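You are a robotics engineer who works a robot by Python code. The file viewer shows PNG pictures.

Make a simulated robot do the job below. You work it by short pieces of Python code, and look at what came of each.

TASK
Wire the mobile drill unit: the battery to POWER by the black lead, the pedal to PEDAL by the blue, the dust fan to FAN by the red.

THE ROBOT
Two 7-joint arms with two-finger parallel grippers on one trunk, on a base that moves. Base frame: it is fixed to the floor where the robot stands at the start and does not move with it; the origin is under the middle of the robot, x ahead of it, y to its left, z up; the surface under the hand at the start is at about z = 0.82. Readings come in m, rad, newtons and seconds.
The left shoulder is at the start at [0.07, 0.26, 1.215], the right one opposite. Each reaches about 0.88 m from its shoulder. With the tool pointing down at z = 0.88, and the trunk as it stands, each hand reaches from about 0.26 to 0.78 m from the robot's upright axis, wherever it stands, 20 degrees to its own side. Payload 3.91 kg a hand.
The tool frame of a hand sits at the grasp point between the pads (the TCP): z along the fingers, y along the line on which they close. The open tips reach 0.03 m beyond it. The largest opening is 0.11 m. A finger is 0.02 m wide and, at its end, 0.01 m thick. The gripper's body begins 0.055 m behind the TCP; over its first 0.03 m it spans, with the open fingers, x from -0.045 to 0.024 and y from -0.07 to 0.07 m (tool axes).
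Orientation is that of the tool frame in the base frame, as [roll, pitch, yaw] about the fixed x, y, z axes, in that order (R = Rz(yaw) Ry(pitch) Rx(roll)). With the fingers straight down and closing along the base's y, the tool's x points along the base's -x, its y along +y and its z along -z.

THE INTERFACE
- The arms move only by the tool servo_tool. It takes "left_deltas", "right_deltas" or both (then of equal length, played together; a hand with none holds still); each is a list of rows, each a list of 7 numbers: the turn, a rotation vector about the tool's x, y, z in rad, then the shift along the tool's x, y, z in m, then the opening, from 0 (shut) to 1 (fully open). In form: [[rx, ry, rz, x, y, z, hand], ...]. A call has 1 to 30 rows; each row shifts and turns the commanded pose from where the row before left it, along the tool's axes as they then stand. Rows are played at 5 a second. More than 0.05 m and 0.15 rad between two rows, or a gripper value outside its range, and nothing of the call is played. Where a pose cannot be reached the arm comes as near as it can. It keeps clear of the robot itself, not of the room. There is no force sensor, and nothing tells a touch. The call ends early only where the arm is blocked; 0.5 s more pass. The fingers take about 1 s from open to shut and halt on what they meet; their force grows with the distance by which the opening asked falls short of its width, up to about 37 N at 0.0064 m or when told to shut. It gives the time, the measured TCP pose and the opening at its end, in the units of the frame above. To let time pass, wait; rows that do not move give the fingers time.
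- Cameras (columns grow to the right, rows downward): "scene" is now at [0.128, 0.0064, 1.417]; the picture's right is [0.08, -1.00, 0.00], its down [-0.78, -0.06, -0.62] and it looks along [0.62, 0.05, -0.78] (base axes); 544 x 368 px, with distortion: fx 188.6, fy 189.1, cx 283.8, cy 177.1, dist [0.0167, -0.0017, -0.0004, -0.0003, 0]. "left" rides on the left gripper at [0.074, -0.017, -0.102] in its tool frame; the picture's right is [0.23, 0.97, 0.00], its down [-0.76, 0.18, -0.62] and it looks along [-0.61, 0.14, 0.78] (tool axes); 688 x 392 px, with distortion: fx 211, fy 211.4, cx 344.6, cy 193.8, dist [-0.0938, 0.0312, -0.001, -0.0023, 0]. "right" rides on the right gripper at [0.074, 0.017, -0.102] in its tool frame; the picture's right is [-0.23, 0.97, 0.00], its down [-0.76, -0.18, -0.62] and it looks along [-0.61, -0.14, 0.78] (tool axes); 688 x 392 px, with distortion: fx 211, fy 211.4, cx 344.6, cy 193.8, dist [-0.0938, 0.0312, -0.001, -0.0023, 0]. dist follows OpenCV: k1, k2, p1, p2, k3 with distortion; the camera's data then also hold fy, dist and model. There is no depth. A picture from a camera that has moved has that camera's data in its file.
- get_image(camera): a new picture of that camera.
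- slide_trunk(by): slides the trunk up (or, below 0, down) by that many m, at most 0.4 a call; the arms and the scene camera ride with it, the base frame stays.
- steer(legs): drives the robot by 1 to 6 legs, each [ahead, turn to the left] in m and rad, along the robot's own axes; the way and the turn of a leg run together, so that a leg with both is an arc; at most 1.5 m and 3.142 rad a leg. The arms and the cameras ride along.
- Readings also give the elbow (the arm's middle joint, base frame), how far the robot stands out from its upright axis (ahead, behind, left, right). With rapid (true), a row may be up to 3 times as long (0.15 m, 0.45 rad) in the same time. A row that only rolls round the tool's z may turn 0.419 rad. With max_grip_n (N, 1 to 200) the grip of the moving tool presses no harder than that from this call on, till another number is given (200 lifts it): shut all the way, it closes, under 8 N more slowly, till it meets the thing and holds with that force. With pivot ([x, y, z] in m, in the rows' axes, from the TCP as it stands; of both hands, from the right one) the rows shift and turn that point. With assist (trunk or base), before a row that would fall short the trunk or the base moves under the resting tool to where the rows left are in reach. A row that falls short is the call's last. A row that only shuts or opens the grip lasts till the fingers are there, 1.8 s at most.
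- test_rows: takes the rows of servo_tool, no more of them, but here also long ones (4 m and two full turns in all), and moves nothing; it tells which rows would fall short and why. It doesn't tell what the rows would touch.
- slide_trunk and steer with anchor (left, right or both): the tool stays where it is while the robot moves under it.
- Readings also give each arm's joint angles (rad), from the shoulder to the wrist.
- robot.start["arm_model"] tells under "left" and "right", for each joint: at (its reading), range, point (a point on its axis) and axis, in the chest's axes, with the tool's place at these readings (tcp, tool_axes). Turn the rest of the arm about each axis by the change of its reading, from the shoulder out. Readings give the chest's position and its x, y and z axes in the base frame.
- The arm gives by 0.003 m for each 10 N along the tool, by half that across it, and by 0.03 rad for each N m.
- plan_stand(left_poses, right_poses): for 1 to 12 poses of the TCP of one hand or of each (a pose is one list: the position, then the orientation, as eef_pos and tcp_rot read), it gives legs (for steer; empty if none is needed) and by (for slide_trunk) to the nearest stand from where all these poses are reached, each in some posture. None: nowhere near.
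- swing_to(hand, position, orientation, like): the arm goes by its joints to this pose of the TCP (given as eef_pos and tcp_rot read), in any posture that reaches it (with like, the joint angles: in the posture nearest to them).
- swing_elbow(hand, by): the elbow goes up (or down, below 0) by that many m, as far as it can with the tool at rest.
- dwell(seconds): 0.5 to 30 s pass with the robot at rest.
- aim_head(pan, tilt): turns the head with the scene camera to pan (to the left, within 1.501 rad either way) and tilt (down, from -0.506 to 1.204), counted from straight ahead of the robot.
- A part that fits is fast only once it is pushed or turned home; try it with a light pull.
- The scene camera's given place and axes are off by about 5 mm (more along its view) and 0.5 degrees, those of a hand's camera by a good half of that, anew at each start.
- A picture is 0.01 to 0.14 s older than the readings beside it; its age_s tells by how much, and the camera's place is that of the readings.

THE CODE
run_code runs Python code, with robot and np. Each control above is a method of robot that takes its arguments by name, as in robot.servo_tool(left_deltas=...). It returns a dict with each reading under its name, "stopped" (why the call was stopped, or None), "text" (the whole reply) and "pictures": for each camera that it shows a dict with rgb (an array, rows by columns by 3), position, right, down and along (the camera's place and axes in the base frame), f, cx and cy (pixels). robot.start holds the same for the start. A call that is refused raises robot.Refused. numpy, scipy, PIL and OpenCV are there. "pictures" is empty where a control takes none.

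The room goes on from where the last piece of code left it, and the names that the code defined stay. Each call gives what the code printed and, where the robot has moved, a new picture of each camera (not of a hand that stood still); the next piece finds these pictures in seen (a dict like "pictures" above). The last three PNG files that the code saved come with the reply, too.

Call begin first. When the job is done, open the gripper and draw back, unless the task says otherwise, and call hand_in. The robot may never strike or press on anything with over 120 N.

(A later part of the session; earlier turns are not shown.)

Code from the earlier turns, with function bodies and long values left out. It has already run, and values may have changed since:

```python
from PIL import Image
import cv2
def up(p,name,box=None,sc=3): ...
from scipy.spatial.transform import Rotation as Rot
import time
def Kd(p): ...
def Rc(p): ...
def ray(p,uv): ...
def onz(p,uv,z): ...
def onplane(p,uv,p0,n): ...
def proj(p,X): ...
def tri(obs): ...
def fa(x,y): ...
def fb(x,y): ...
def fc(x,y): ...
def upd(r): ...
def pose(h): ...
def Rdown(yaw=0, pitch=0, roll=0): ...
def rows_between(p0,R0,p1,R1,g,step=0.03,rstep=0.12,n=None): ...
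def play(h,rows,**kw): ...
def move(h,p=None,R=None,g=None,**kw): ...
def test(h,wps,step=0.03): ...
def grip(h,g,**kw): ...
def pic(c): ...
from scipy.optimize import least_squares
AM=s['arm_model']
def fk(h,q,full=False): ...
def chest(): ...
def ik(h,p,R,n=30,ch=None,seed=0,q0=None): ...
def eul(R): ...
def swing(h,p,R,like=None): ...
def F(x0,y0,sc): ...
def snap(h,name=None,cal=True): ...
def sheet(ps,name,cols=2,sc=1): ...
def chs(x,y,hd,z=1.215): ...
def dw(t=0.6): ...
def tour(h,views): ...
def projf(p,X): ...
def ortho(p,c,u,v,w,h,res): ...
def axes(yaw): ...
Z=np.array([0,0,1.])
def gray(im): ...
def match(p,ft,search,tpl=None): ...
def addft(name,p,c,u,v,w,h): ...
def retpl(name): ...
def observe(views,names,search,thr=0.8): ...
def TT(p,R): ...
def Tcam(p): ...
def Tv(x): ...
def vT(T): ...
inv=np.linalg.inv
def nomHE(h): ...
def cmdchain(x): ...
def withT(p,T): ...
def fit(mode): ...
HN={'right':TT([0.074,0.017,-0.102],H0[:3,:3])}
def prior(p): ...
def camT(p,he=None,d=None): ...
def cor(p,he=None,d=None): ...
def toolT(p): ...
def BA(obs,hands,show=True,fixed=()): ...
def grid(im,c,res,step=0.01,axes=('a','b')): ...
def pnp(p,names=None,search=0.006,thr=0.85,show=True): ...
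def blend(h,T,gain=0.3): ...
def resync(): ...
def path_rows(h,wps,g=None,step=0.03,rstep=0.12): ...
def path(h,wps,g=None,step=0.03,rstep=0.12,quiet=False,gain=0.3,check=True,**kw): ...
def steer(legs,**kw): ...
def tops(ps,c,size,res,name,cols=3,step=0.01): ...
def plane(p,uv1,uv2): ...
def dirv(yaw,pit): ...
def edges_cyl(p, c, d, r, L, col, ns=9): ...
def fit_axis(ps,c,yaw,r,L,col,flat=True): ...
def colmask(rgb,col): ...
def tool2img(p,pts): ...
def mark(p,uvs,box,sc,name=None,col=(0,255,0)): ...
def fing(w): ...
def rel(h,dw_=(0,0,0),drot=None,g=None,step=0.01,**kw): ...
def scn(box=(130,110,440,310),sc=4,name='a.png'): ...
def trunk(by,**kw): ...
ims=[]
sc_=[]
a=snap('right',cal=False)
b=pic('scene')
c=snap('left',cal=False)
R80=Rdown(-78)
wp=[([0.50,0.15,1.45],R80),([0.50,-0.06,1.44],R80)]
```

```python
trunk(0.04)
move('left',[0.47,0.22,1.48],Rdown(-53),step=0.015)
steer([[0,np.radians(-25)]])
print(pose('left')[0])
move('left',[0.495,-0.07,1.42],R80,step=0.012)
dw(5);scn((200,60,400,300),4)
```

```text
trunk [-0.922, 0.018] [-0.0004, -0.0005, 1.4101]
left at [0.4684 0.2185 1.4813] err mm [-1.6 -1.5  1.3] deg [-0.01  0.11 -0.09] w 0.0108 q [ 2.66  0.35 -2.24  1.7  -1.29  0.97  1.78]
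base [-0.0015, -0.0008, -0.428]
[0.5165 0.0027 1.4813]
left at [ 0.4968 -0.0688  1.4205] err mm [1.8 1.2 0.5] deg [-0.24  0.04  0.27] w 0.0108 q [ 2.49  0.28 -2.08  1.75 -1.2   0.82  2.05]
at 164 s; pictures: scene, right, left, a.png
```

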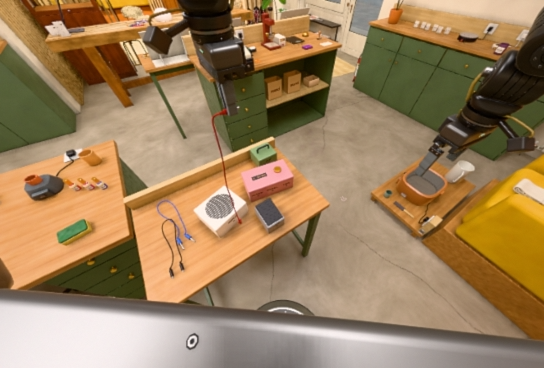

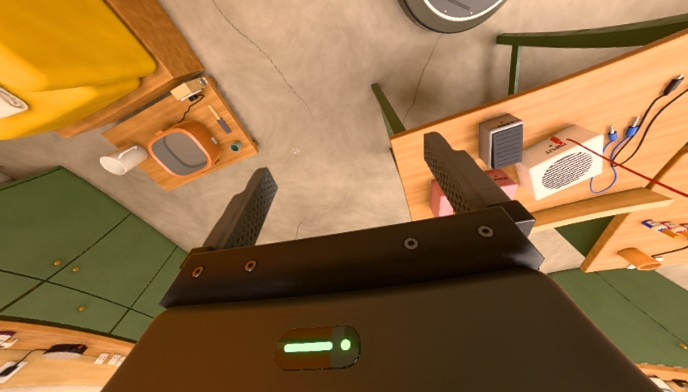

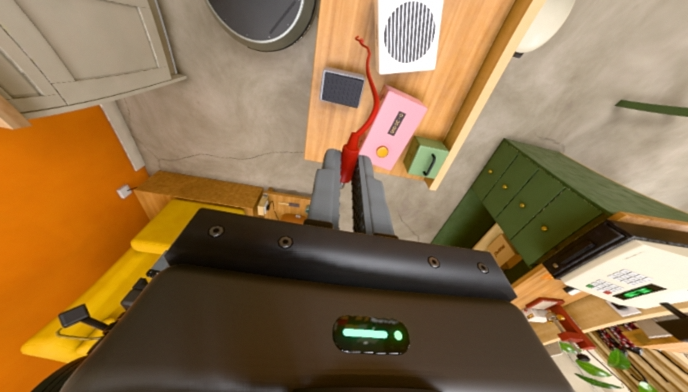

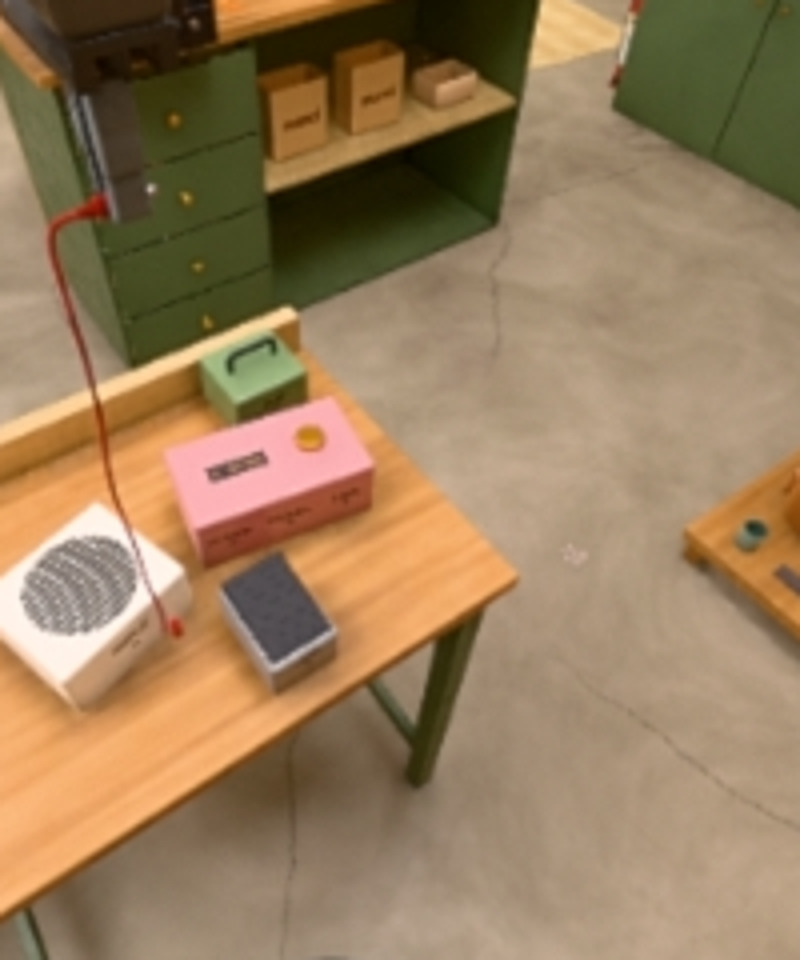

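```python
trunk(-0.058)
path('left',[([0.485,-0.02,1.325],None),([0.445,0.125,1.16],None)],step=0.012);dw()
a=snap('left',cal=False);up(a,'b.png',(200,0,500,220),3)
scn((130,100,340,310),4)
```

```text
trunk [-0.864, 0.076] [-0.001, 0.0011, 1.3539]
left at [0.4455 0.1262 1.1592] err mm [ 0.5  1.2 -0.8] deg [-0.19 -0.22 -0.11] w 0.0108 q [ 2.33  0.75 -2.35  2.51 -1.02  0.16  2.23]
at 176 s; pictures: scene, right, left, b.png, a.png
```

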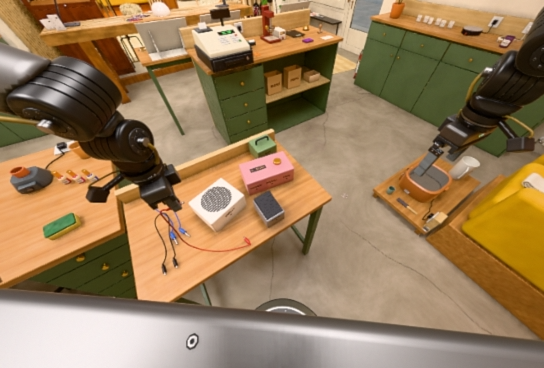

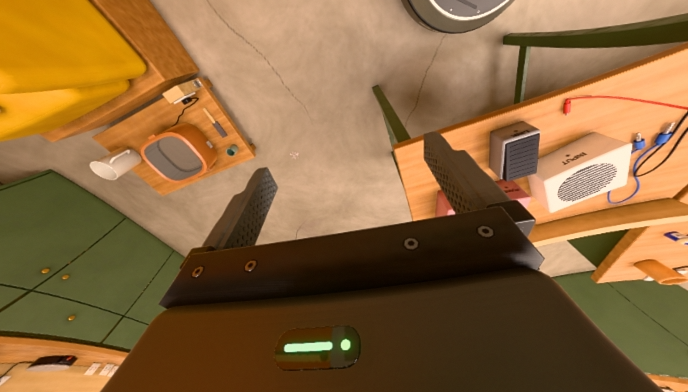

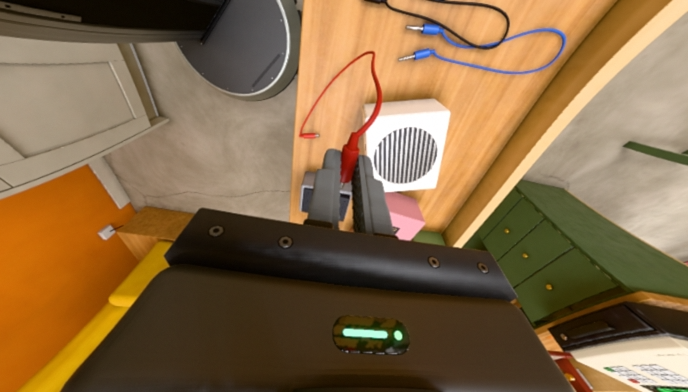

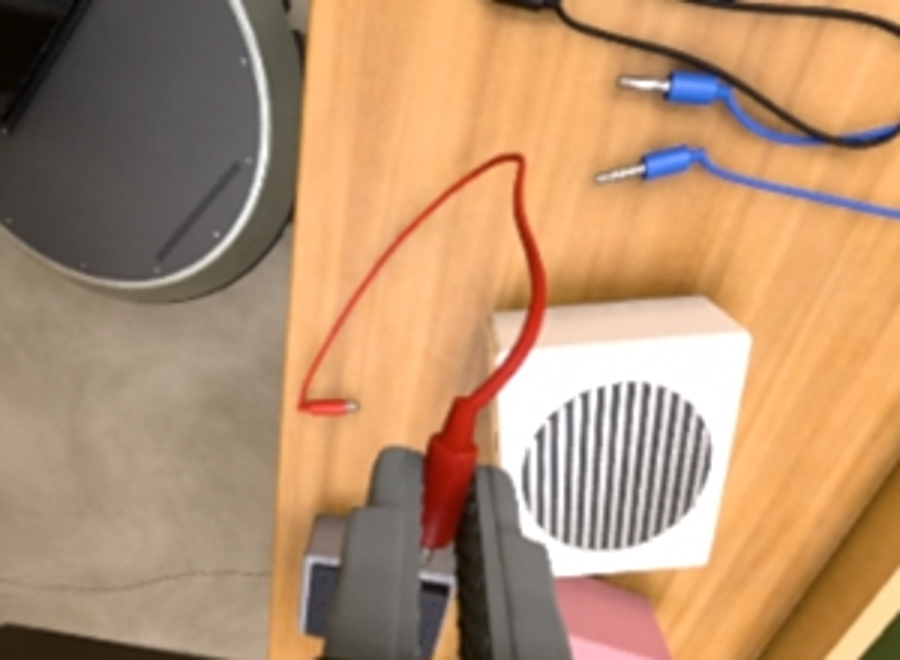

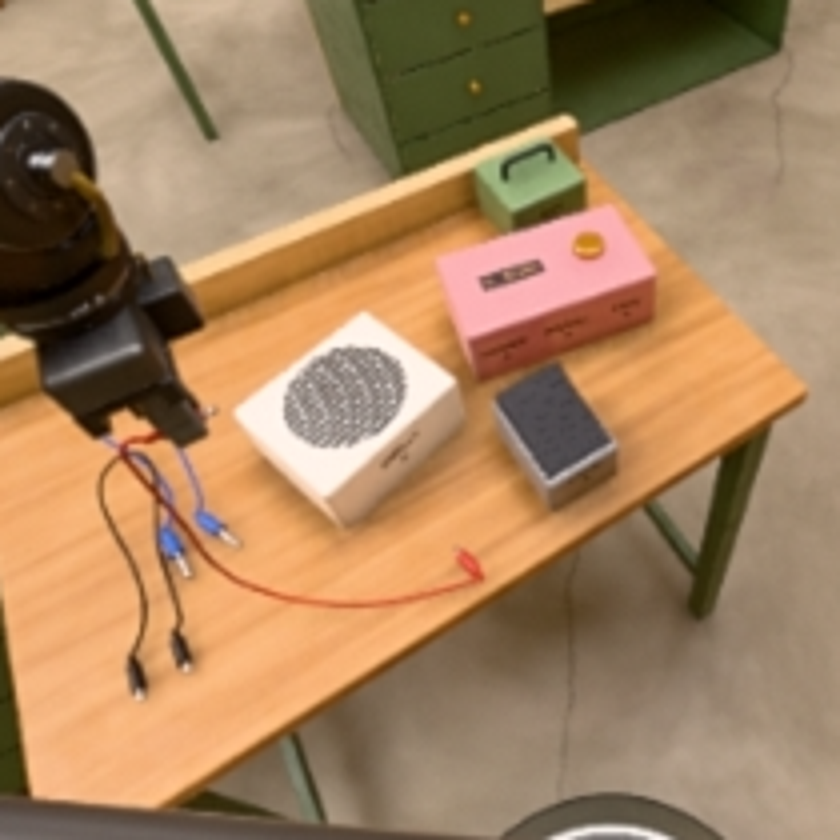

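```python
path('left',[([0.49,0.0,1.28],None),([0.525,-0.07,1.335],None)],step=0.012);dw()
s1=pic('scene')
path('left',[([0.505,0.0,1.29],None),([0.47,0.115,1.17],None)],step=0.012);dw()
s2=pic('scene')
sheet([mark(p,[],(130,120,330,310),3.4) for p in(s1,s2)],'a.png')
a=snap('left',cal=False);up(a,'b.png',(200,0,500,220),3)
```

```text
left at [ 0.5245 -0.0706  1.3355] err mm [-0.5 -0.6  0.5] deg [ 0.01 -0.25  0.03] w 0.0108 q [ 2.4   0.28 -2.09  1.7  -1.22  0.75  1.99]
left at [0.4679 0.1145 1.1698] err mm [-2.1 -0.5 -0.2] deg [-0.02 -0.05 -0.09] w 0.0108 q [ 2.26  0.78 -2.2   2.42 -1.14  0.22  2.18]
at 188 s; pictures: scene, left, a.png, b.png
```

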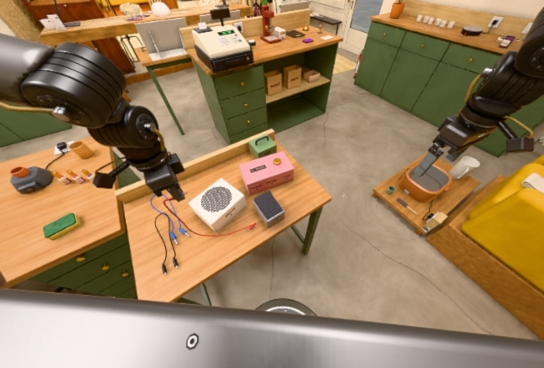

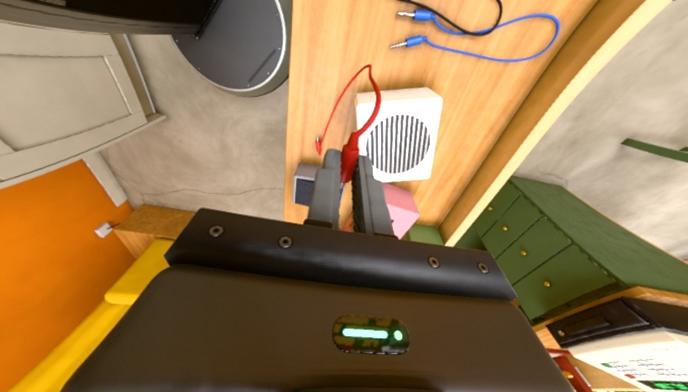

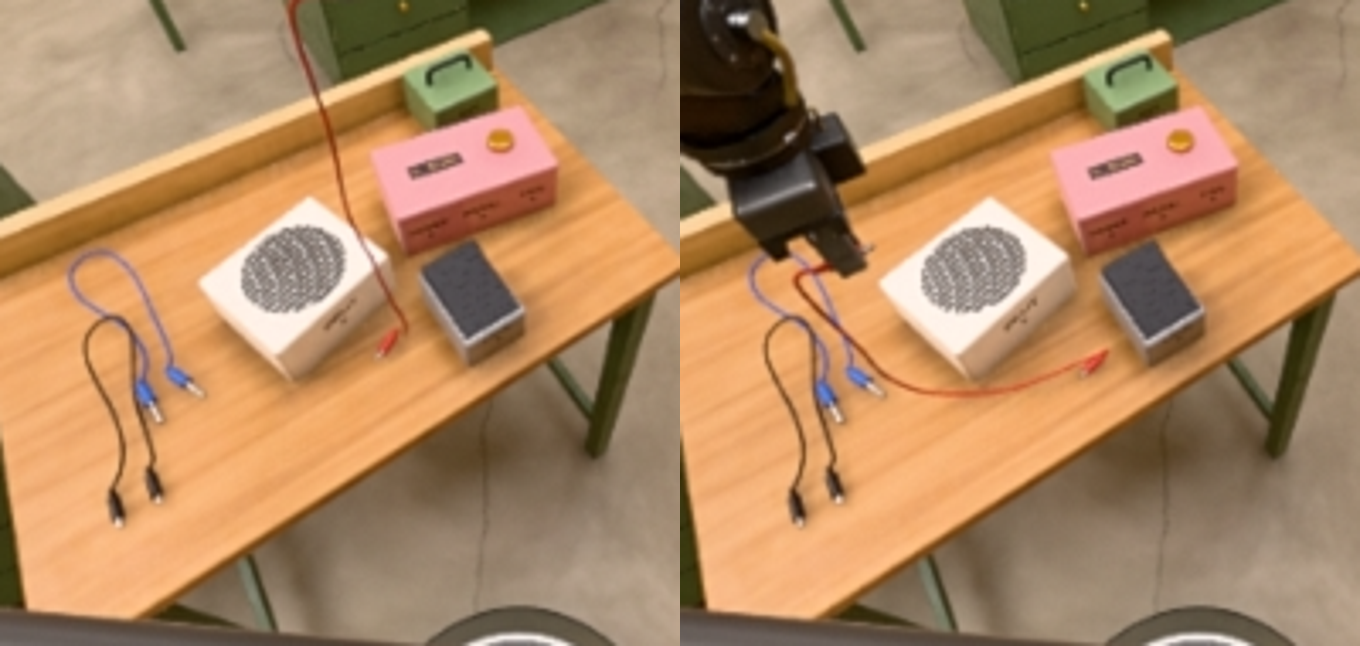

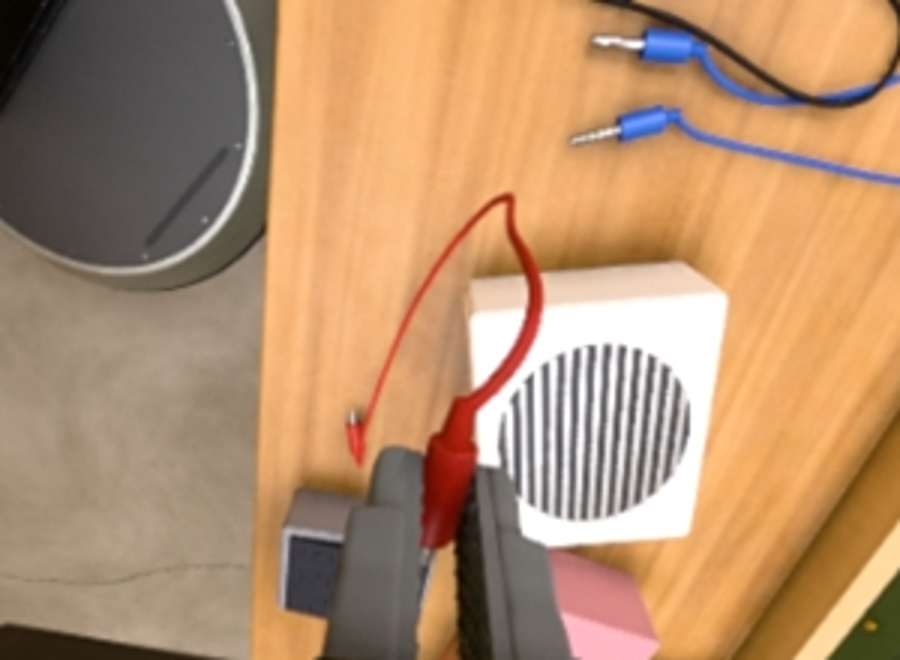

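```python
move('left',[0.45,0.10,1.15],None,step=0.012)
trunk(-0.13)
path('left',[([0.435,0.06,0.95],None),([0.43,0.03,0.88],None)],step=0.012);dw()
a=snap('left',cal=False);scn((130,100,340,310),4)
```

```text
left at [0.4492 0.0993 1.1496] err mm [-0.8 -0.7 -0.4] deg [-0.2  -0.02 -0.01] w 0.0108 q [ 2.2   0.72 -2.2   2.47 -1.09  0.15  2.28]
trunk [-0.734, 0.206] [-0.0014, -0.0002, 1.2268]
left at [0.4309 0.0295 0.8801] err mm [ 0.9 -0.5  0.1] deg [ 0.02 -0.11  0.  ] w 0.0108 q [ 1.74  0.46 -2.19  2.28 -1.04 -0.22  2.35]
at 195 s; pictures: scene, right, left, a.png
```

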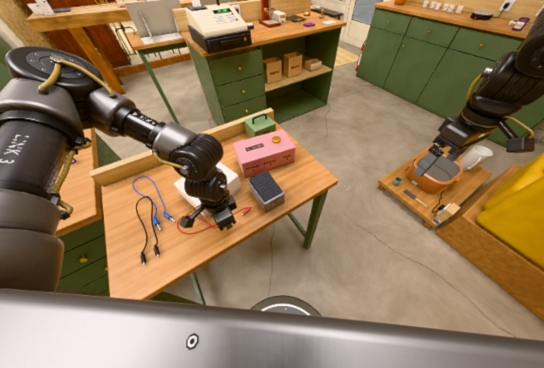

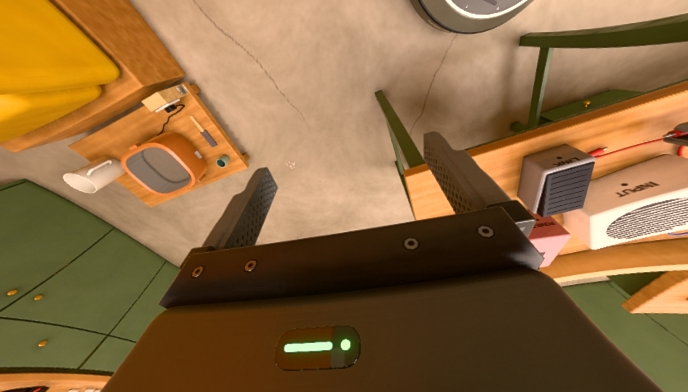

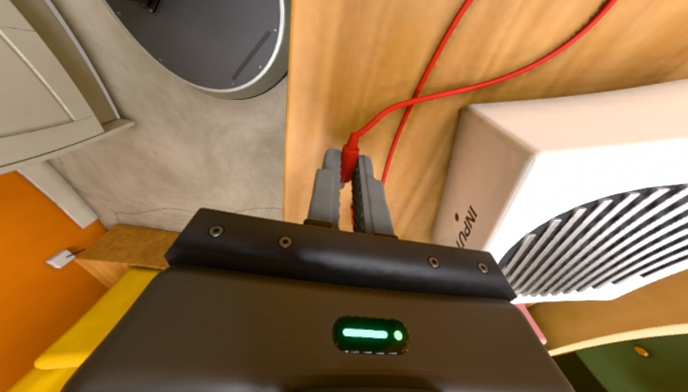

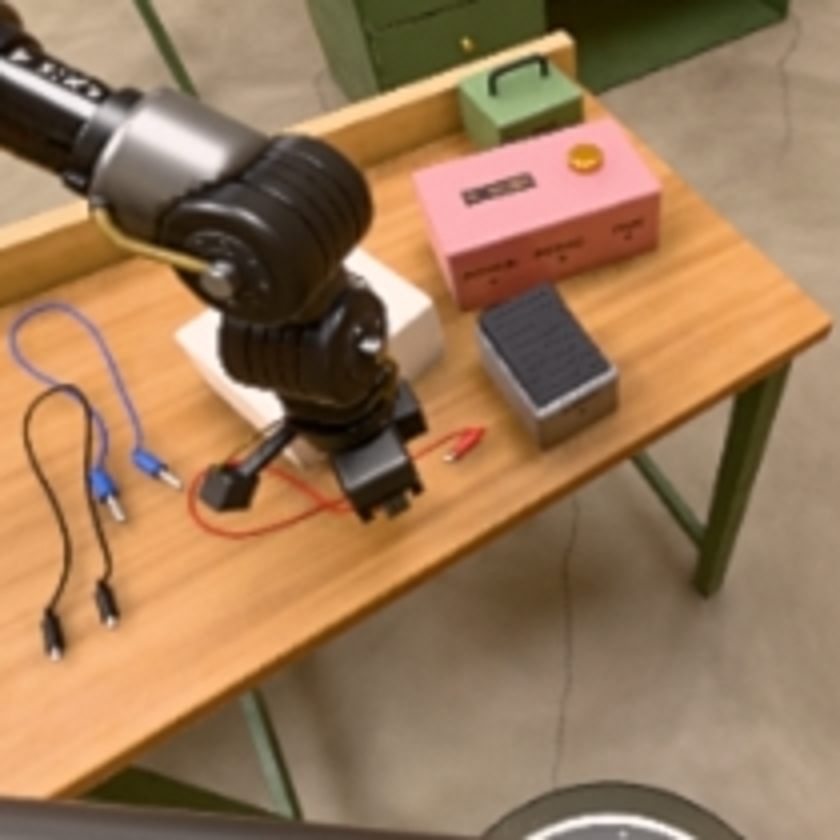

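```python
path('left',[([0.425,0.012,0.87],None),([0.425,0.012,0.8528],None)],step=0.008);dw()
grip('left',0.2);dw(1);a=snap('left',cal=False)
rel('left',[0,0,0.03]);dw(1);b=snap('left',cal=False)
rel('left',[0,0.03,0.12],step=0.03);dw(1);c=snap('left',cal=False)
sheet([mark(p,[],(250,0,480,240),2) for p in(a,b,c)],'a.png',3)
```

```text
left at [0.4256 0.0123 0.8523] err mm [ 0.6  0.3 -0.5] deg [0.27 0.09 0.23] w 0.0108 q [ 1.66  0.4  -2.19  2.2  -1.04 -0.25  2.35]
width 0.0218
left at [0.4247 0.0132 0.8834] err mm [-0.5  1.1  0.7] deg [ 0.1  -0.07  0.16] w 0.0218 q [ 1.74  0.41 -2.15  2.26 -1.07 -0.2   2.4 ]
left at [0.424  0.0435 1.0038] err mm [-1.1  1.3  1.1] deg [0.07 0.05 0.14] w 0.0218 q [ 2.07  0.53 -2.07  2.45 -1.1   0.1   2.48]
at 204 s; pictures: scene, left, a.png
```

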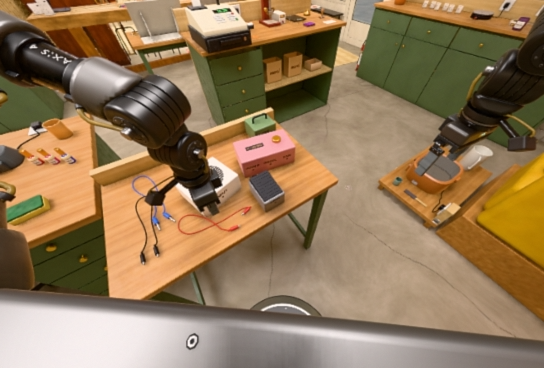

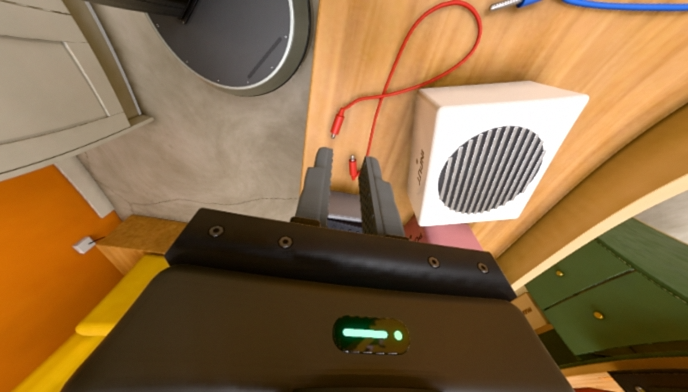

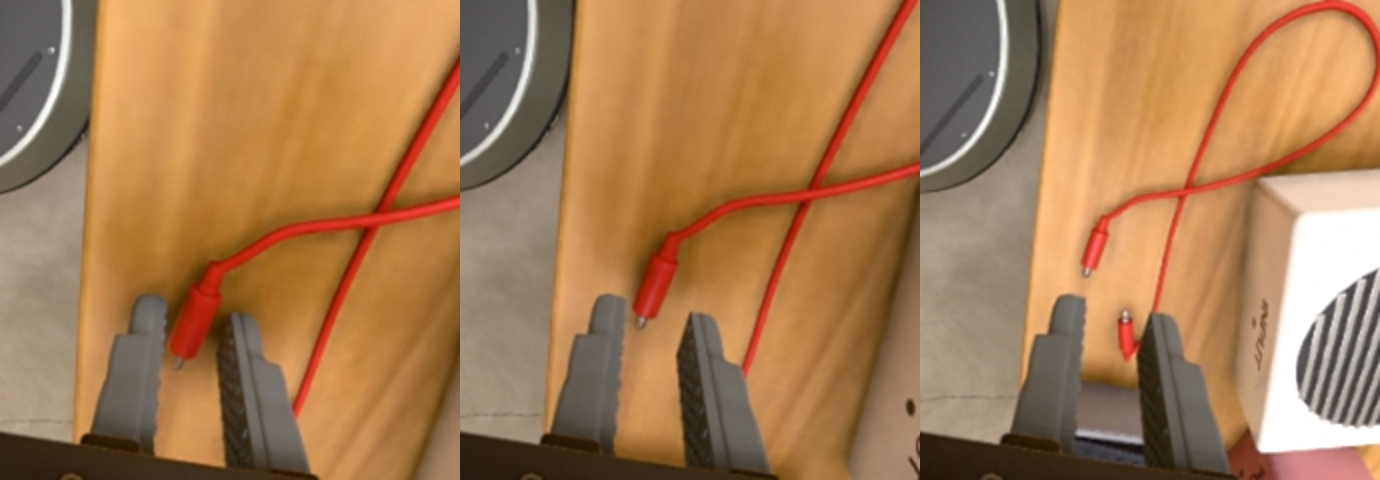

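```python
def obb(c,yaw,lx,ly,z0,z1): return (TT([c[0],c[1],(z0+z1)/2],Rot.from_euler('z',yaw,degrees=True).as_matrix()),np.array([lx/2,ly/2,(z1-z0)/2]))
def face_box(s,yaw,depth,width,z1,z0=0.82): return obb(np.array(s[:2])+axes(yaw)[0][:2]*depth/2,yaw,depth,width,z0,z1)
BOX={'table':obb([0.635,0.03],13.8,0.53,0.80,0.76,0.82),'rail':obb(np.array([0.635,0.03])+axes(13.8)[0][:2]*0.25,13.8,0.03,0.8,0.82,0.892),
'pink':face_box([0.632,-0.178],4.2,0.127,0.228,0.916),'knob':obb([0.703,-0.231],0,0.042,0.042,0.91,0.935),'bat':face_box([0.819,-0.218],14,0.098,0.102,0.92),'handle':obb([0.866,-0.206],14,0.014,0.08,0.92,0.955),
'fan':face_box([0.541,0.031],31.5,0.147,0.168,0.908),'pedal':face_box([0.457,-0.139],14.5,0.115,0.084,0.895)}
def sdf(P,b):
    T,h=b;q=np.abs((P-T[:3,3])@T[:3,:3])-h
    return np.linalg.norm(np.maximum(q,0),axis=-1)+np.minimum(q.max(-1),0)
def hand_boxes(h,w=0.012):
    sg=1 if h=='right' else -1
    B=lambda x0,x1,y0,y1,z0,z1:(TT([(x0+x1)/2,(y0+y1)/2,(z0+z1)/2],np.eye(3)),np.array([x1-x0,y1-y0,z1-z0])/2)
    return [B(-.01,.01,-w/2-.01,w/2+.01,0.005,.03),B(-.011,.011,-w/2-.018,w/2+.018,-.055,0.005),B(-.045,.024,-.07,.07,-.085,-.055),B(-.055,.04,-.075,.075,-.14,-.085),B(.055,.105,sg*.017-.025,sg*.017+.025,-.14,-.085),B(-.05,.05,-.05,.05,-.26,-.14)]
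def box_pts(bs,n=4):
    g_=np.linspace(-1,1,n);G=np.array([[a,b,c] for a in g_ for b in g_ for c in g_ if max(abs(a),abs(b),abs(c))>0.99])
    return np.vstack([G*h+T[:3,3] for T,h in bs])
HP={h:box_pts(hand_boxes(h)) for h in('left','right')}
def clear(h,T,extra=(),skip=()):
    P=HP[h]@T[:3,:3].T+T[:3,3];return min(sdf(P,b).min() for b in [v for k,v in BOX.items() if k not in skip]+list(extra))
def visible(a,b,boxes,m=0.003):
    d=np.linalg.norm(b-a);P=a+(b-a)*np.linspace(0.03/d,1-0.012/d,50)[:,None]
    return min(sdf(P,bx).min() for bx in boxes)>m
SOCK={'OUT':([0.8191,-0.2181,0.860],14),'POWER':([0.6264,-0.1045,0.860],4.2),'PEDAL':([0.6319,-0.1797,0.860],4.2),'FAN':([0.6374,-0.2553,0.860],4.2),'INPUT':([0.5405,0.0306,0.858],31.5),'LINK':([0.457,-0.139,0.845],14.5)}
def ins_pose(n,back=0.03):
    s_,yw=SOCK[n];return TT(np.array(s_)-axes(yw)[0]*back+Z*0.026,Rdown(yw))
def ik1(h,T,ch,q0,nfev=40):
    c,Cc=ch;pc=Cc.T@(T[:3,3]-c);Rx=Cc.T@T[:3,:3];rg=np.array(AM[h]['range']);mid=rg.mean(1);half=(rg[:,1]-rg[:,0])/2
    def f(q):
        a,B=fk(h,q);return np.r_[(a-pc)*10,Rot.from_matrix(B@Rx.T).as_rotvec()*3,0.03*((q-mid)/half)**3]
    o=least_squares(f,np.clip(q0,rg[:,0]+.01,rg[:,1]-.01),bounds=(rg[:,0],rg[:,1]),max_nfev=nfev)
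    return (np.min(half-np.abs(o.x-mid)) if np.linalg.norm(o.fun[:6])<0.02 else -1),o.x
for n,sts in {'OUT':[(0.2,-0.1,-20),(0.2,-0.1,-10),(0.17,-0.1,-25),(0.2,-0.15,-15)],'POWER':[(0.2,-0.1,-20),(0.1,-0.05,-20),(0.05,-0.05,-20),(0.0,0,-25)],'PEDAL':[(0.2,-0.1,-20),(0.1,-0.05,-20),(0.05,-0.05,-25)],'FAN':[(0.2,-0.1,-20),(0.1,-0.05,-25),(0.1,-0.05,-35)],'LINK':[(0.0,0,-25),(0.05,-0.05,-35),(0,-0.05,-30)],'INPUT':[(0.1,-0.05,0),(0.0,0,0),(0.05,-0.05,-10)]}.items():
    for st in sts:
        m,q=ik1('left',ins_pose(n),chs(*st),[1.7,0.1,-2.1,1.5,-1.1,0.2,-2.3]);print(n,st,round(m,2),np.round(q,2))
```

```text
OUT (0.2, -0.1, -20) 0.19 [ 1.75  0.01 -2.26  1.26 -0.96  0.37 -2.82]
OUT (0.2, -0.1, -10) 0.11 [ 1.72 -0.29 -2.39  0.96 -0.88  0.58 -2.89]
OUT (0.17, -0.1, -25) 0.15 [ 1.75  0.12 -2.28  1.26 -0.95  0.37 -2.85]
OUT (0.2, -0.15, -15) 0.14 [ 1.76  0.01 -2.26  1.3  -0.94  0.36 -2.87]
POWER (0.2, -0.1, -20) 0.28 [ 1.75  0.24 -2.1   2.23 -1.07 -0.15 -2.38]
POWER (0.1, -0.05, -20) 0.28 [ 1.77  0.21 -2.14  1.82 -1.02  0.07 -2.72]
POWER (0.05, -0.05, -20) 0.13 [ 1.78  0.21 -2.19  1.65 -0.98  0.16 -2.87]
POWER (0.0, 0, -25) 0.06 [ 1.78  0.18 -2.27  1.43 -0.94  0.29 -2.94]
PEDAL (0.2, -0.1, -20) 0.41 [ 1.75  0.07 -2.07  2.01 -1.05 -0.04 -2.4 ]
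PEDAL (0.1, -0.05, -20) 0.27 [ 1.76  0.02 -2.15  1.57 -0.99  0.19 -2.73]
PEDAL (0.05, -0.05, -25) 0.18 [ 1.77  0.14 -2.2   1.52 -0.97  0.23 -2.82]
FAN (0.2, -0.1, -20) 0.31 [ 1.75 -0.09 -2.06  1.75 -1.05  0.09 -2.47]
FAN (0.1, -0.05, -25) 0.28 [ 1.75 -0.06 -2.17  1.39 -0.99  0.28 -2.73]
FAN (0.1, -0.05, -35) 0.39 [ 1.75  0.19 -2.15  1.62 -1.02  0.16 -2.61]
LINK (0.0, 0, -25) 0.41 [ 1.71  0.05 -2.08  1.81 -1.06  0.02 -2.29]
LINK (0.05, -0.05, -35) 0.26 [ 1.71  0.25 -2.11  2.25 -1.08 -0.21 -1.93]
LINK (0, -0.05, -30) 0.39 [ 1.71  0.27 -2.1   2.06 -1.07 -0.1  -2.2 ]
INPUT (0.1, -0.05, 0) 0.41 [ 1.75  0.09 -2.07  1.99 -1.06 -0.03 -2.31]
INPUT (0.0, 0, 0) 0.35 [ 1.74 -0.06 -2.12  1.5  -1.02  0.2  -2.6 ]
INPUT (0.05, -0.05, -10) 0.4 [ 1.75  0.31 -2.1   2.   -1.07 -0.04 -2.35]
at 204 s; pictures: none, as the robot has not moved
```

```python
def free_px(h,uv):
    u,v=uv
    if h=='left': u=688-u
    if not(60<u<630 and 30<v): return False
    if 300<u<385: return v<125
    return v<(200 if u<300 else 185)
def find_view(n,stand,h='right',N=3000,seed=0,side=1,az=(22,38),el=(8,30),dist=(0.13,0.26),top=4,minclear=0.025,ztr=1.215,extra=()):
    rng=np.random.default_rng(seed);s_,yw=SOCK[n];s_=np.array(s_);f_,r_=axes(yw)
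    o='left' if h=='right' else 'right';TI=ins_pose(n);ob=[(TI@T,hh) for T,hh in hand_boxes(o)]+list(extra)
    cand=[];Hh=HN[h];Hi=inv(Hh)
    for i in range(N):
        a=np.radians(rng.uniform(*az));e=np.radians(rng.uniform(*el));d=rng.uniform(*dist)
        v=np.cos(e)*(side*r_*np.cos(a)-f_*np.sin(a))+Z*np.sin(e);cp=s_+v*d
        if not visible(cp,s_-f_*0.004,list(BOX.values())): continue
        uv=(rng.uniform(100,590),rng.uniform(35,190))
        if not free_px(h,uv): continue
        dc=np.array([(uv[0]-344.6)/211,(uv[1]-193.8)/211,1]);dc/=np.linalg.norm(dc)
        R0=Rot.align_vectors([-v],[dc])[0];R=(Rot.from_rotvec(-v*rng.uniform(-np.pi,np.pi))*R0).as_matrix()
        T=TT(cp,R)@Hi
        if T[2,2]>-0.15: continue
        c=clear(h,T,ob)
        if c>minclear: cand.append((d+0.002*np.degrees(e),d,np.degrees(a),np.degrees(e),c,uv,T))
    cand.sort(key=lambda z:z[0]);out=[];ch=chs(*stand,z=ztr)
    sg=1 if h=='right' else -1
    for c in cand[:60]:
        best=(-1,None)
        for q0 in ([1.6,0.5,-1.9,1.5,-1.0,0,1.0*sg],[1.6,0.5,-1.9,1.5,-1.0,0,-1.5*sg],[0.8,0.8,-1.0,1.5,0,-0.8,0]):
            m,q=ik1(h,c[-1],ch,q0,25)
            if m>best[0] and (ch[1]@fk(h,q,True)[2][3]+ch[0])[2]>1.0: best=(m,q)
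        if best[0]>0.15:
            out.append((c,best));T=c[-1]
            print('d %.3f az %.0f el %.0f clear %.3f'%c[1:5],np.round(c[5]),'p',T[:3,3],'z',np.round(T[:3,2],2),'x',np.round(T[:3,0],2),'m %.2f'%best[0],np.round(best[1],2))
            if len(out)>=top:break
    print(len(cand),'candidates');return out
t=time.time()
vo=find_view('OUT',(0.2,-0.1,-15),top=6)
print(time.time()-t)
```

```text
d 0.215 az 35 el 8 clear 0.028 [568.  43.] p [ 0.8581 -0.3801  0.8544] z [ 0.5   0.52 -0.7 ] x [-0.82  0.03 -0.56] m 0.67 [ 1.16  0.37 -1.27  1.   -0.79  0.06  1.6 ]
d 0.210 az 28 el 12 clear 0.026 [503.  74.] p [ 0.8733 -0.3505  0.8704] z [ 0.35  0.63 -0.69] x [-0.79 -0.21 -0.58] m 0.60 [ 1.32  0.2  -1.58  0.68 -0.78  0.49  1.46]
d 0.216 az 27 el 15 clear 0.038 [588.  51.] p [ 0.8813 -0.3767  0.8696] z [ 0.41  0.45 -0.79] x [-0.83 -0.18 -0.53] m 0.61 [ 1.33  0.22 -1.51  0.76 -0.86  0.2   1.51]
d 0.228 az 28 el 10 clear 0.034 [381.  94.] p [ 0.8424 -0.335   0.8982] z [ 0.14  0.9  -0.42] x [-0.67 -0.23 -0.7 ] m 0.51 [ 1.32  0.18 -1.86  0.55 -0.41  1.15  1.55]
d 0.227 az 27 el 12 clear 0.027 [413. 113.] p [ 0.8458 -0.3377  0.8795] z [ 0.11  0.81 -0.58] x [-0.77 -0.31 -0.56] m 0.47 [ 1.37  0.12 -2.02  0.51 -0.44  1.11  1.69]
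d 0.231 az 31 el 13 clear 0.041 [439.  38.] p [ 0.8569 -0.3666  0.8826] z [ 0.33  0.78 -0.53] x [-0.87  0.03 -0.5 ] m 0.64 [ 1.28  0.27 -1.53  0.67 -0.73  0.71  1.65]
97 candidates
5.7989935874938965
at 204 s; pictures: none, as the robot has not moved
```

```python
move('left',[0.47,0.06,1.03],None)
steer([[0,np.radians(25)]])
BV=[]
for p,R in [([0.46,0.24,0.95],Rdown(-90,0)),([0.45,0.27,0.93],Rdown(-130,0)),([0.43,0.27,0.92],Rdown(-175,0)),([0.44,0.27,0.93],Rdown(-230,0)),([0.44,0.26,0.93],Rdown(-270,0))]:
    move('left',p,R);dw();BV.append(snap('left',cal=False))
tops(BV,[0.43,0.28,0.826],0.09,0.0002,'a.png');sheet(BV[:4],'b.png')
```

```text
left at [0.4695 0.059  1.0326] err mm [-0.5 -1.   2.6] deg [ 0.05  0.1  -0.16] w 0.0218 q [ 2.14  0.65 -2.08  2.33 -1.16  0.23  2.26]
base [-0.0017, 0.002, 0.012]
left at [0.46   0.2399 0.9486] err mm [ 0.  -0.1 -1.4] deg [ 0.17  0.21 -0.16] w 0.0218 q [ 1.93  0.54 -2.16  2.06 -1.09  0.09  1.44]
left at [0.449  0.2694 0.9306] err mm [-1.  -0.6  0.6] deg [-0.07  0.01 -0.21] w 0.0218 q [ 1.89  0.62 -2.18  2.08 -1.08  0.03  0.68]
left at [0.4308 0.269  0.9193] err mm [ 0.8 -1.  -0.7] deg [-0.02 -0.12 -0.24] w 0.0218 q [ 1.84  0.65 -2.15  2.15 -1.11 -0.04 -0.07]
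left at [0.4403 0.2702 0.9307] err mm [0.3 0.2 0.7] deg [ 0.15  0.   -0.13] w 0.0218 q [ 1.88  0.64 -2.17  2.12 -1.1   0.01 -1.05]
left at [0.4402 0.2594 0.9298] err mm [ 0.2 -0.6 -0.2] deg [ 0.06  0.03 -0.01] w 0.0218 q [ 1.88  0.6  -2.18  2.12 -1.08  0.01 -1.71]
at 219 s; pictures: scene, right, left, a.png, b.png
```

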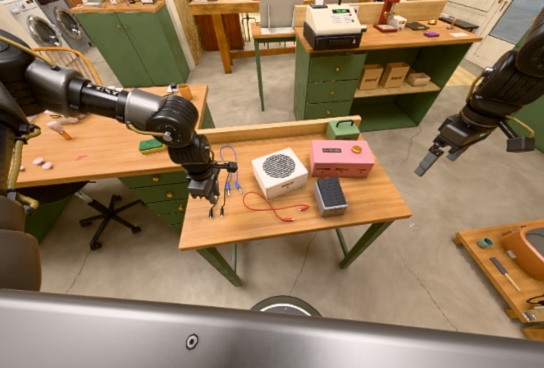

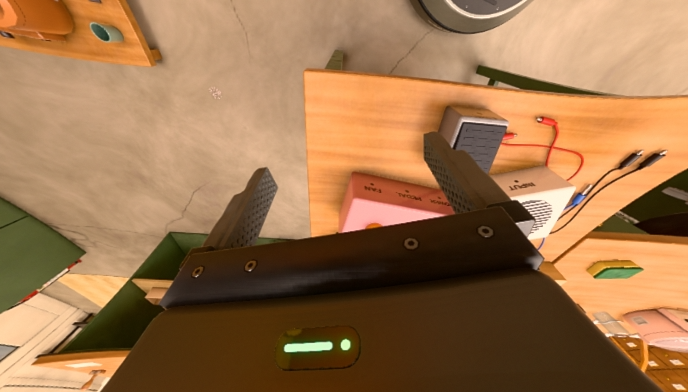

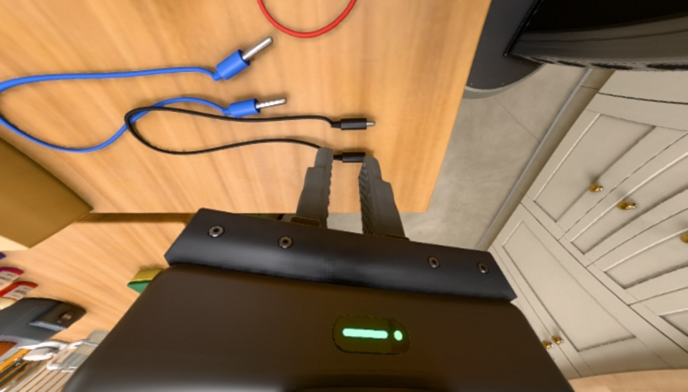

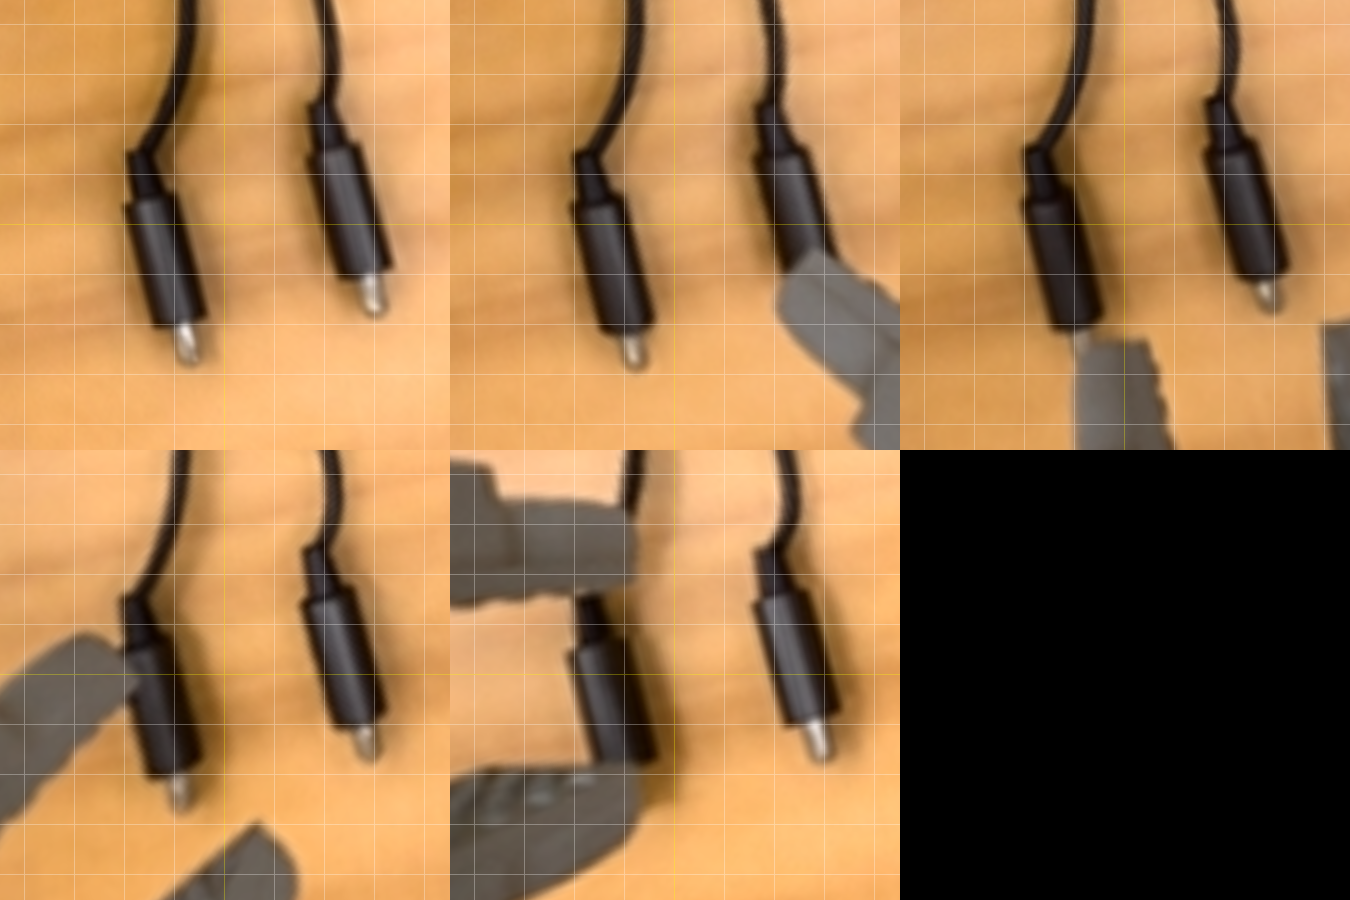

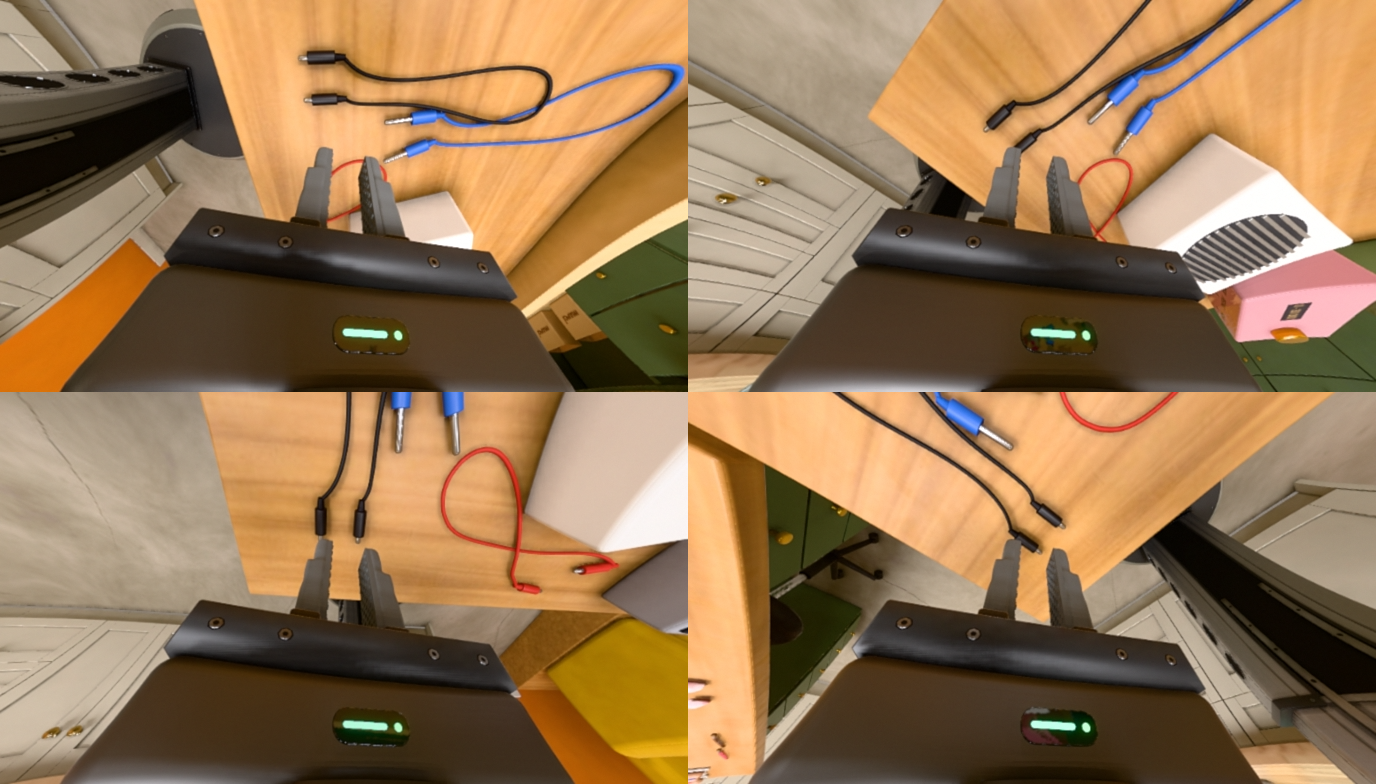

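```python
cB,yB=fit_axis([BV[0],BV[2],BV[3],BV[4]],[0.433,0.2552,0.826],-164.8,0.0054,0.016,'black')
def showtool(p,name=None,z=0.826,size=0.07,res=0.00012):
    # top view on the plane z, aligned with the tool; up = forward; green = finger footprint
    T=toolT(p);fw=-T[:3,0].copy();fw[2]=0;fw/=np.linalg.norm(fw);rt_=np.cross(fw,Z)
    c=T[:3,3]+T[:3,2]*(z-T[2,3])/T[2,2]
    im=grid(ortho(p,c,rt_,-fw,size,size,res),0,res,0.005);n=im.shape[0]
    for s_ in(-0.01,0.01): cv2.line(im,(0,int(n/2+s_/res)),(n,int(n/2+s_/res)),(0,255,0),1)
    if name: Image.fromarray(im).save(name)
    return im
tgt=cB-axes(yB)[0]*0.002
grip('left',0.24)
move('left',[tgt[0],tgt[1],0.92],Rdown(yB))
move('left',[tgt[0],tgt[1],0.875],Rdown(yB),step=0.015);dw();a=snap('left',cal=False)
showtool(a,'a.png');T=toolT(a);print(T[:3,3],inv(T)@np.r_[cB,1])
```

```text
axis [0.4329 0.2555 0.8256] yaw -164.7 pitch -0.0 rms 0.24 diam [np.float64(11.5), np.float64(12.2), np.float64(11.6), np.float64(11.6)]
width 0.0267
left at [0.4347 0.256  0.9206] err mm [-0.1 -0.1  0.6] deg [-0.17  0.07 -0.09] w 0.0267 q [ 1.83  0.61 -2.13  2.13 -1.11 -0.03  0.14]
left at [0.4339 0.2559 0.8748] err mm [-0.9 -0.2 -0.2] deg [-0.21  0.   -0.03] w 0.0267 q [ 1.72  0.6  -2.15  2.07 -1.07 -0.12  0.09]
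[0.4344 0.2558 0.8758] [-0.0015 -0.0003  0.0502  1.    ]
at 225 s; pictures: scene, left, a.png
```

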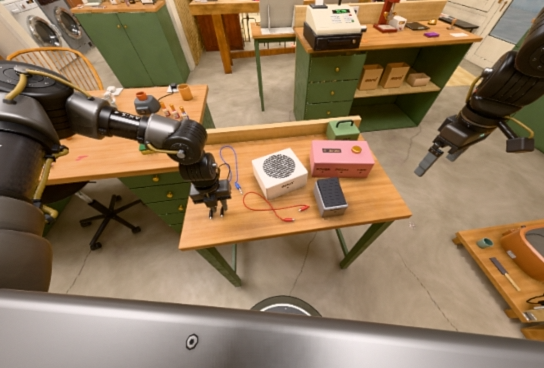

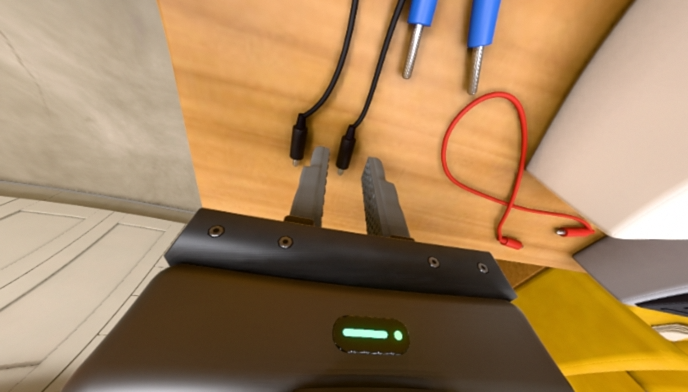

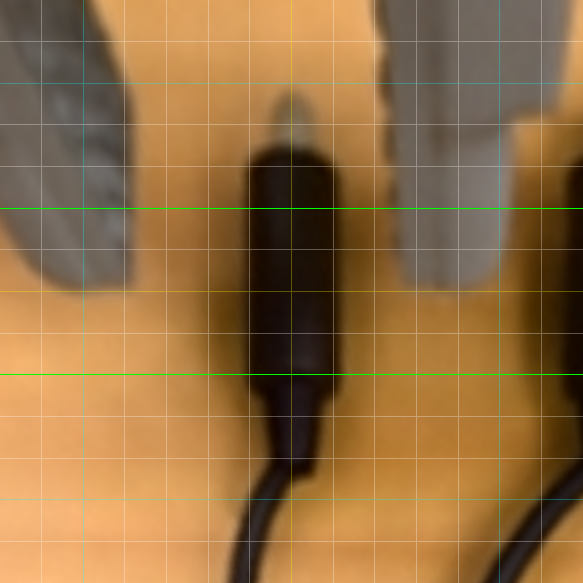

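```python
rel('left',[0,0,0.8513-0.8758],step=0.007);dw();b0=snap('left',cal=False)
grip('left',0.0,max_grip_n=200);dw();b1=snap('left',cal=False)
rel('left',[0,0,0.03]);dw();b2=snap('left',cal=False)
sheet([mark(b,[],(290,90,410,220),3.8) for b in(b0,b1,b2)],'a.png',3)
print(toolT(b0)[:3,3],toolT(b1)[:3,3])
```

```text
left at [0.435  0.2556 0.8511] err mm [ 0.4 -0.4  0.7] deg [-0.15  0.   -0.02] w 0.0267 q [ 1.66  0.59 -2.16  2.02 -1.05 -0.16  0.05]
width 0.0105
left at [0.4328 0.2557 0.8816] err mm [-1.8 -0.3  1.1] deg [-0.13  0.   -0.02] w 0.0105 q [ 1.72  0.61 -2.13  2.08 -1.09 -0.11  0.09]
[0.4351 0.2551 0.8513] [0.4352 0.255  0.8511]
at 230 s; pictures: scene, left, a.png
```

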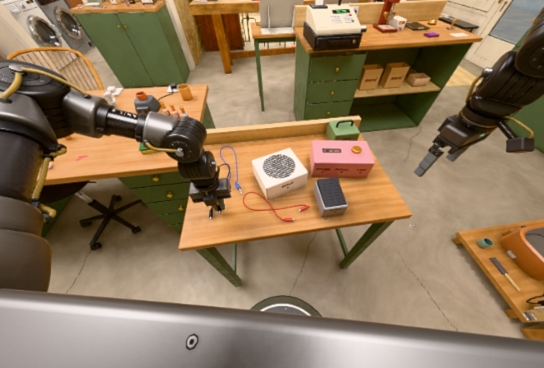

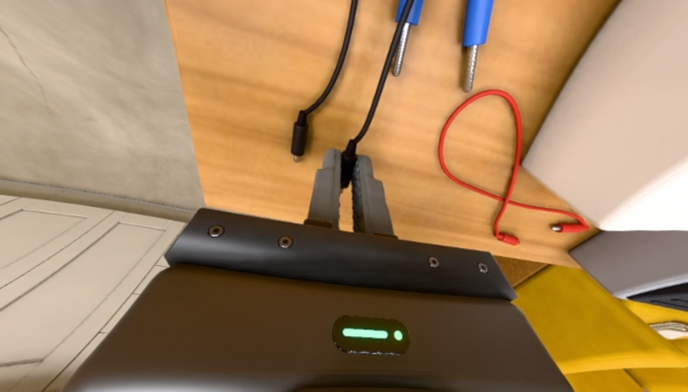

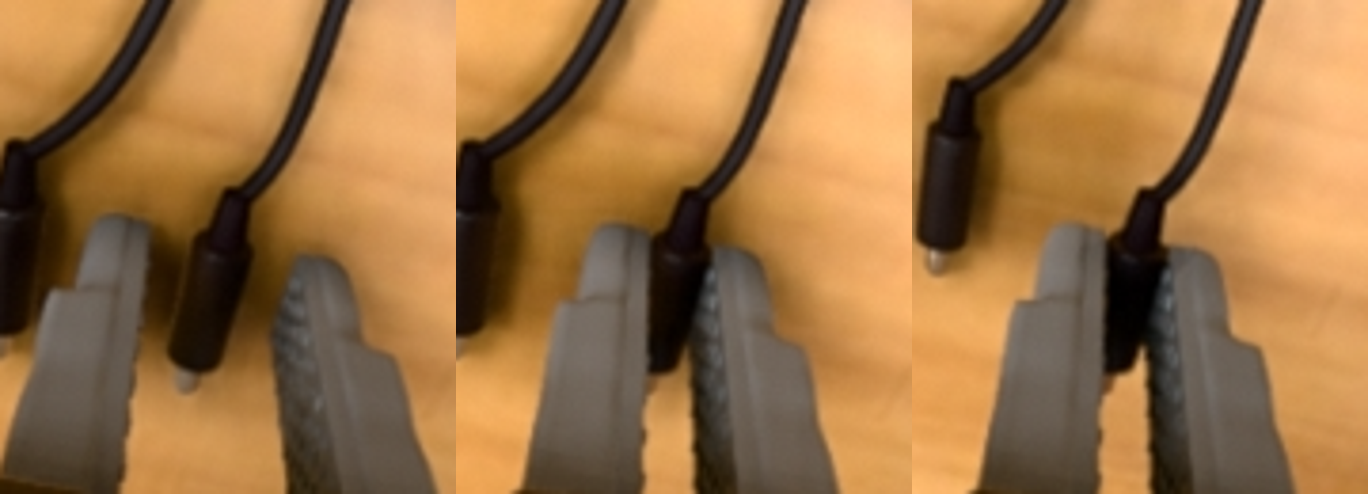

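```python
path('left',[([0.46,0.28,0.97],None),([0.52,0.32,1.14],None)],step=0.02)
s1=pic('scene')
trunk(0.19);s2=pic('scene')
move('left',[0.53,0.33,1.39],None,step=0.01);dw();s3=pic('scene')
sheet([mark(p,[],(90,40,300,290),2.2) for p in(s1,s2,s3)],'a.png',3)
```

```text
left at [0.5195 0.3207 1.1435] err mm [-0.5  0.7  3.5] deg [-0.12  0.   -0.02] w 0.0105 q [ 2.34  0.59 -2.24  1.74 -1.28  0.58 -0.3 ]
trunk [-0.922, 0.018] [-0.001, 0.0003, 1.4112]
left at [0.5312 0.3302 1.3899] err mm [ 1.2  0.2 -0.1] deg [ 0.03 -0.11 -0.  ] w 0.0105 q [ 2.44  0.51 -2.33  1.59 -1.32  0.73 -0.44]
at 241 s; pictures: scene, right, left, a.png
```

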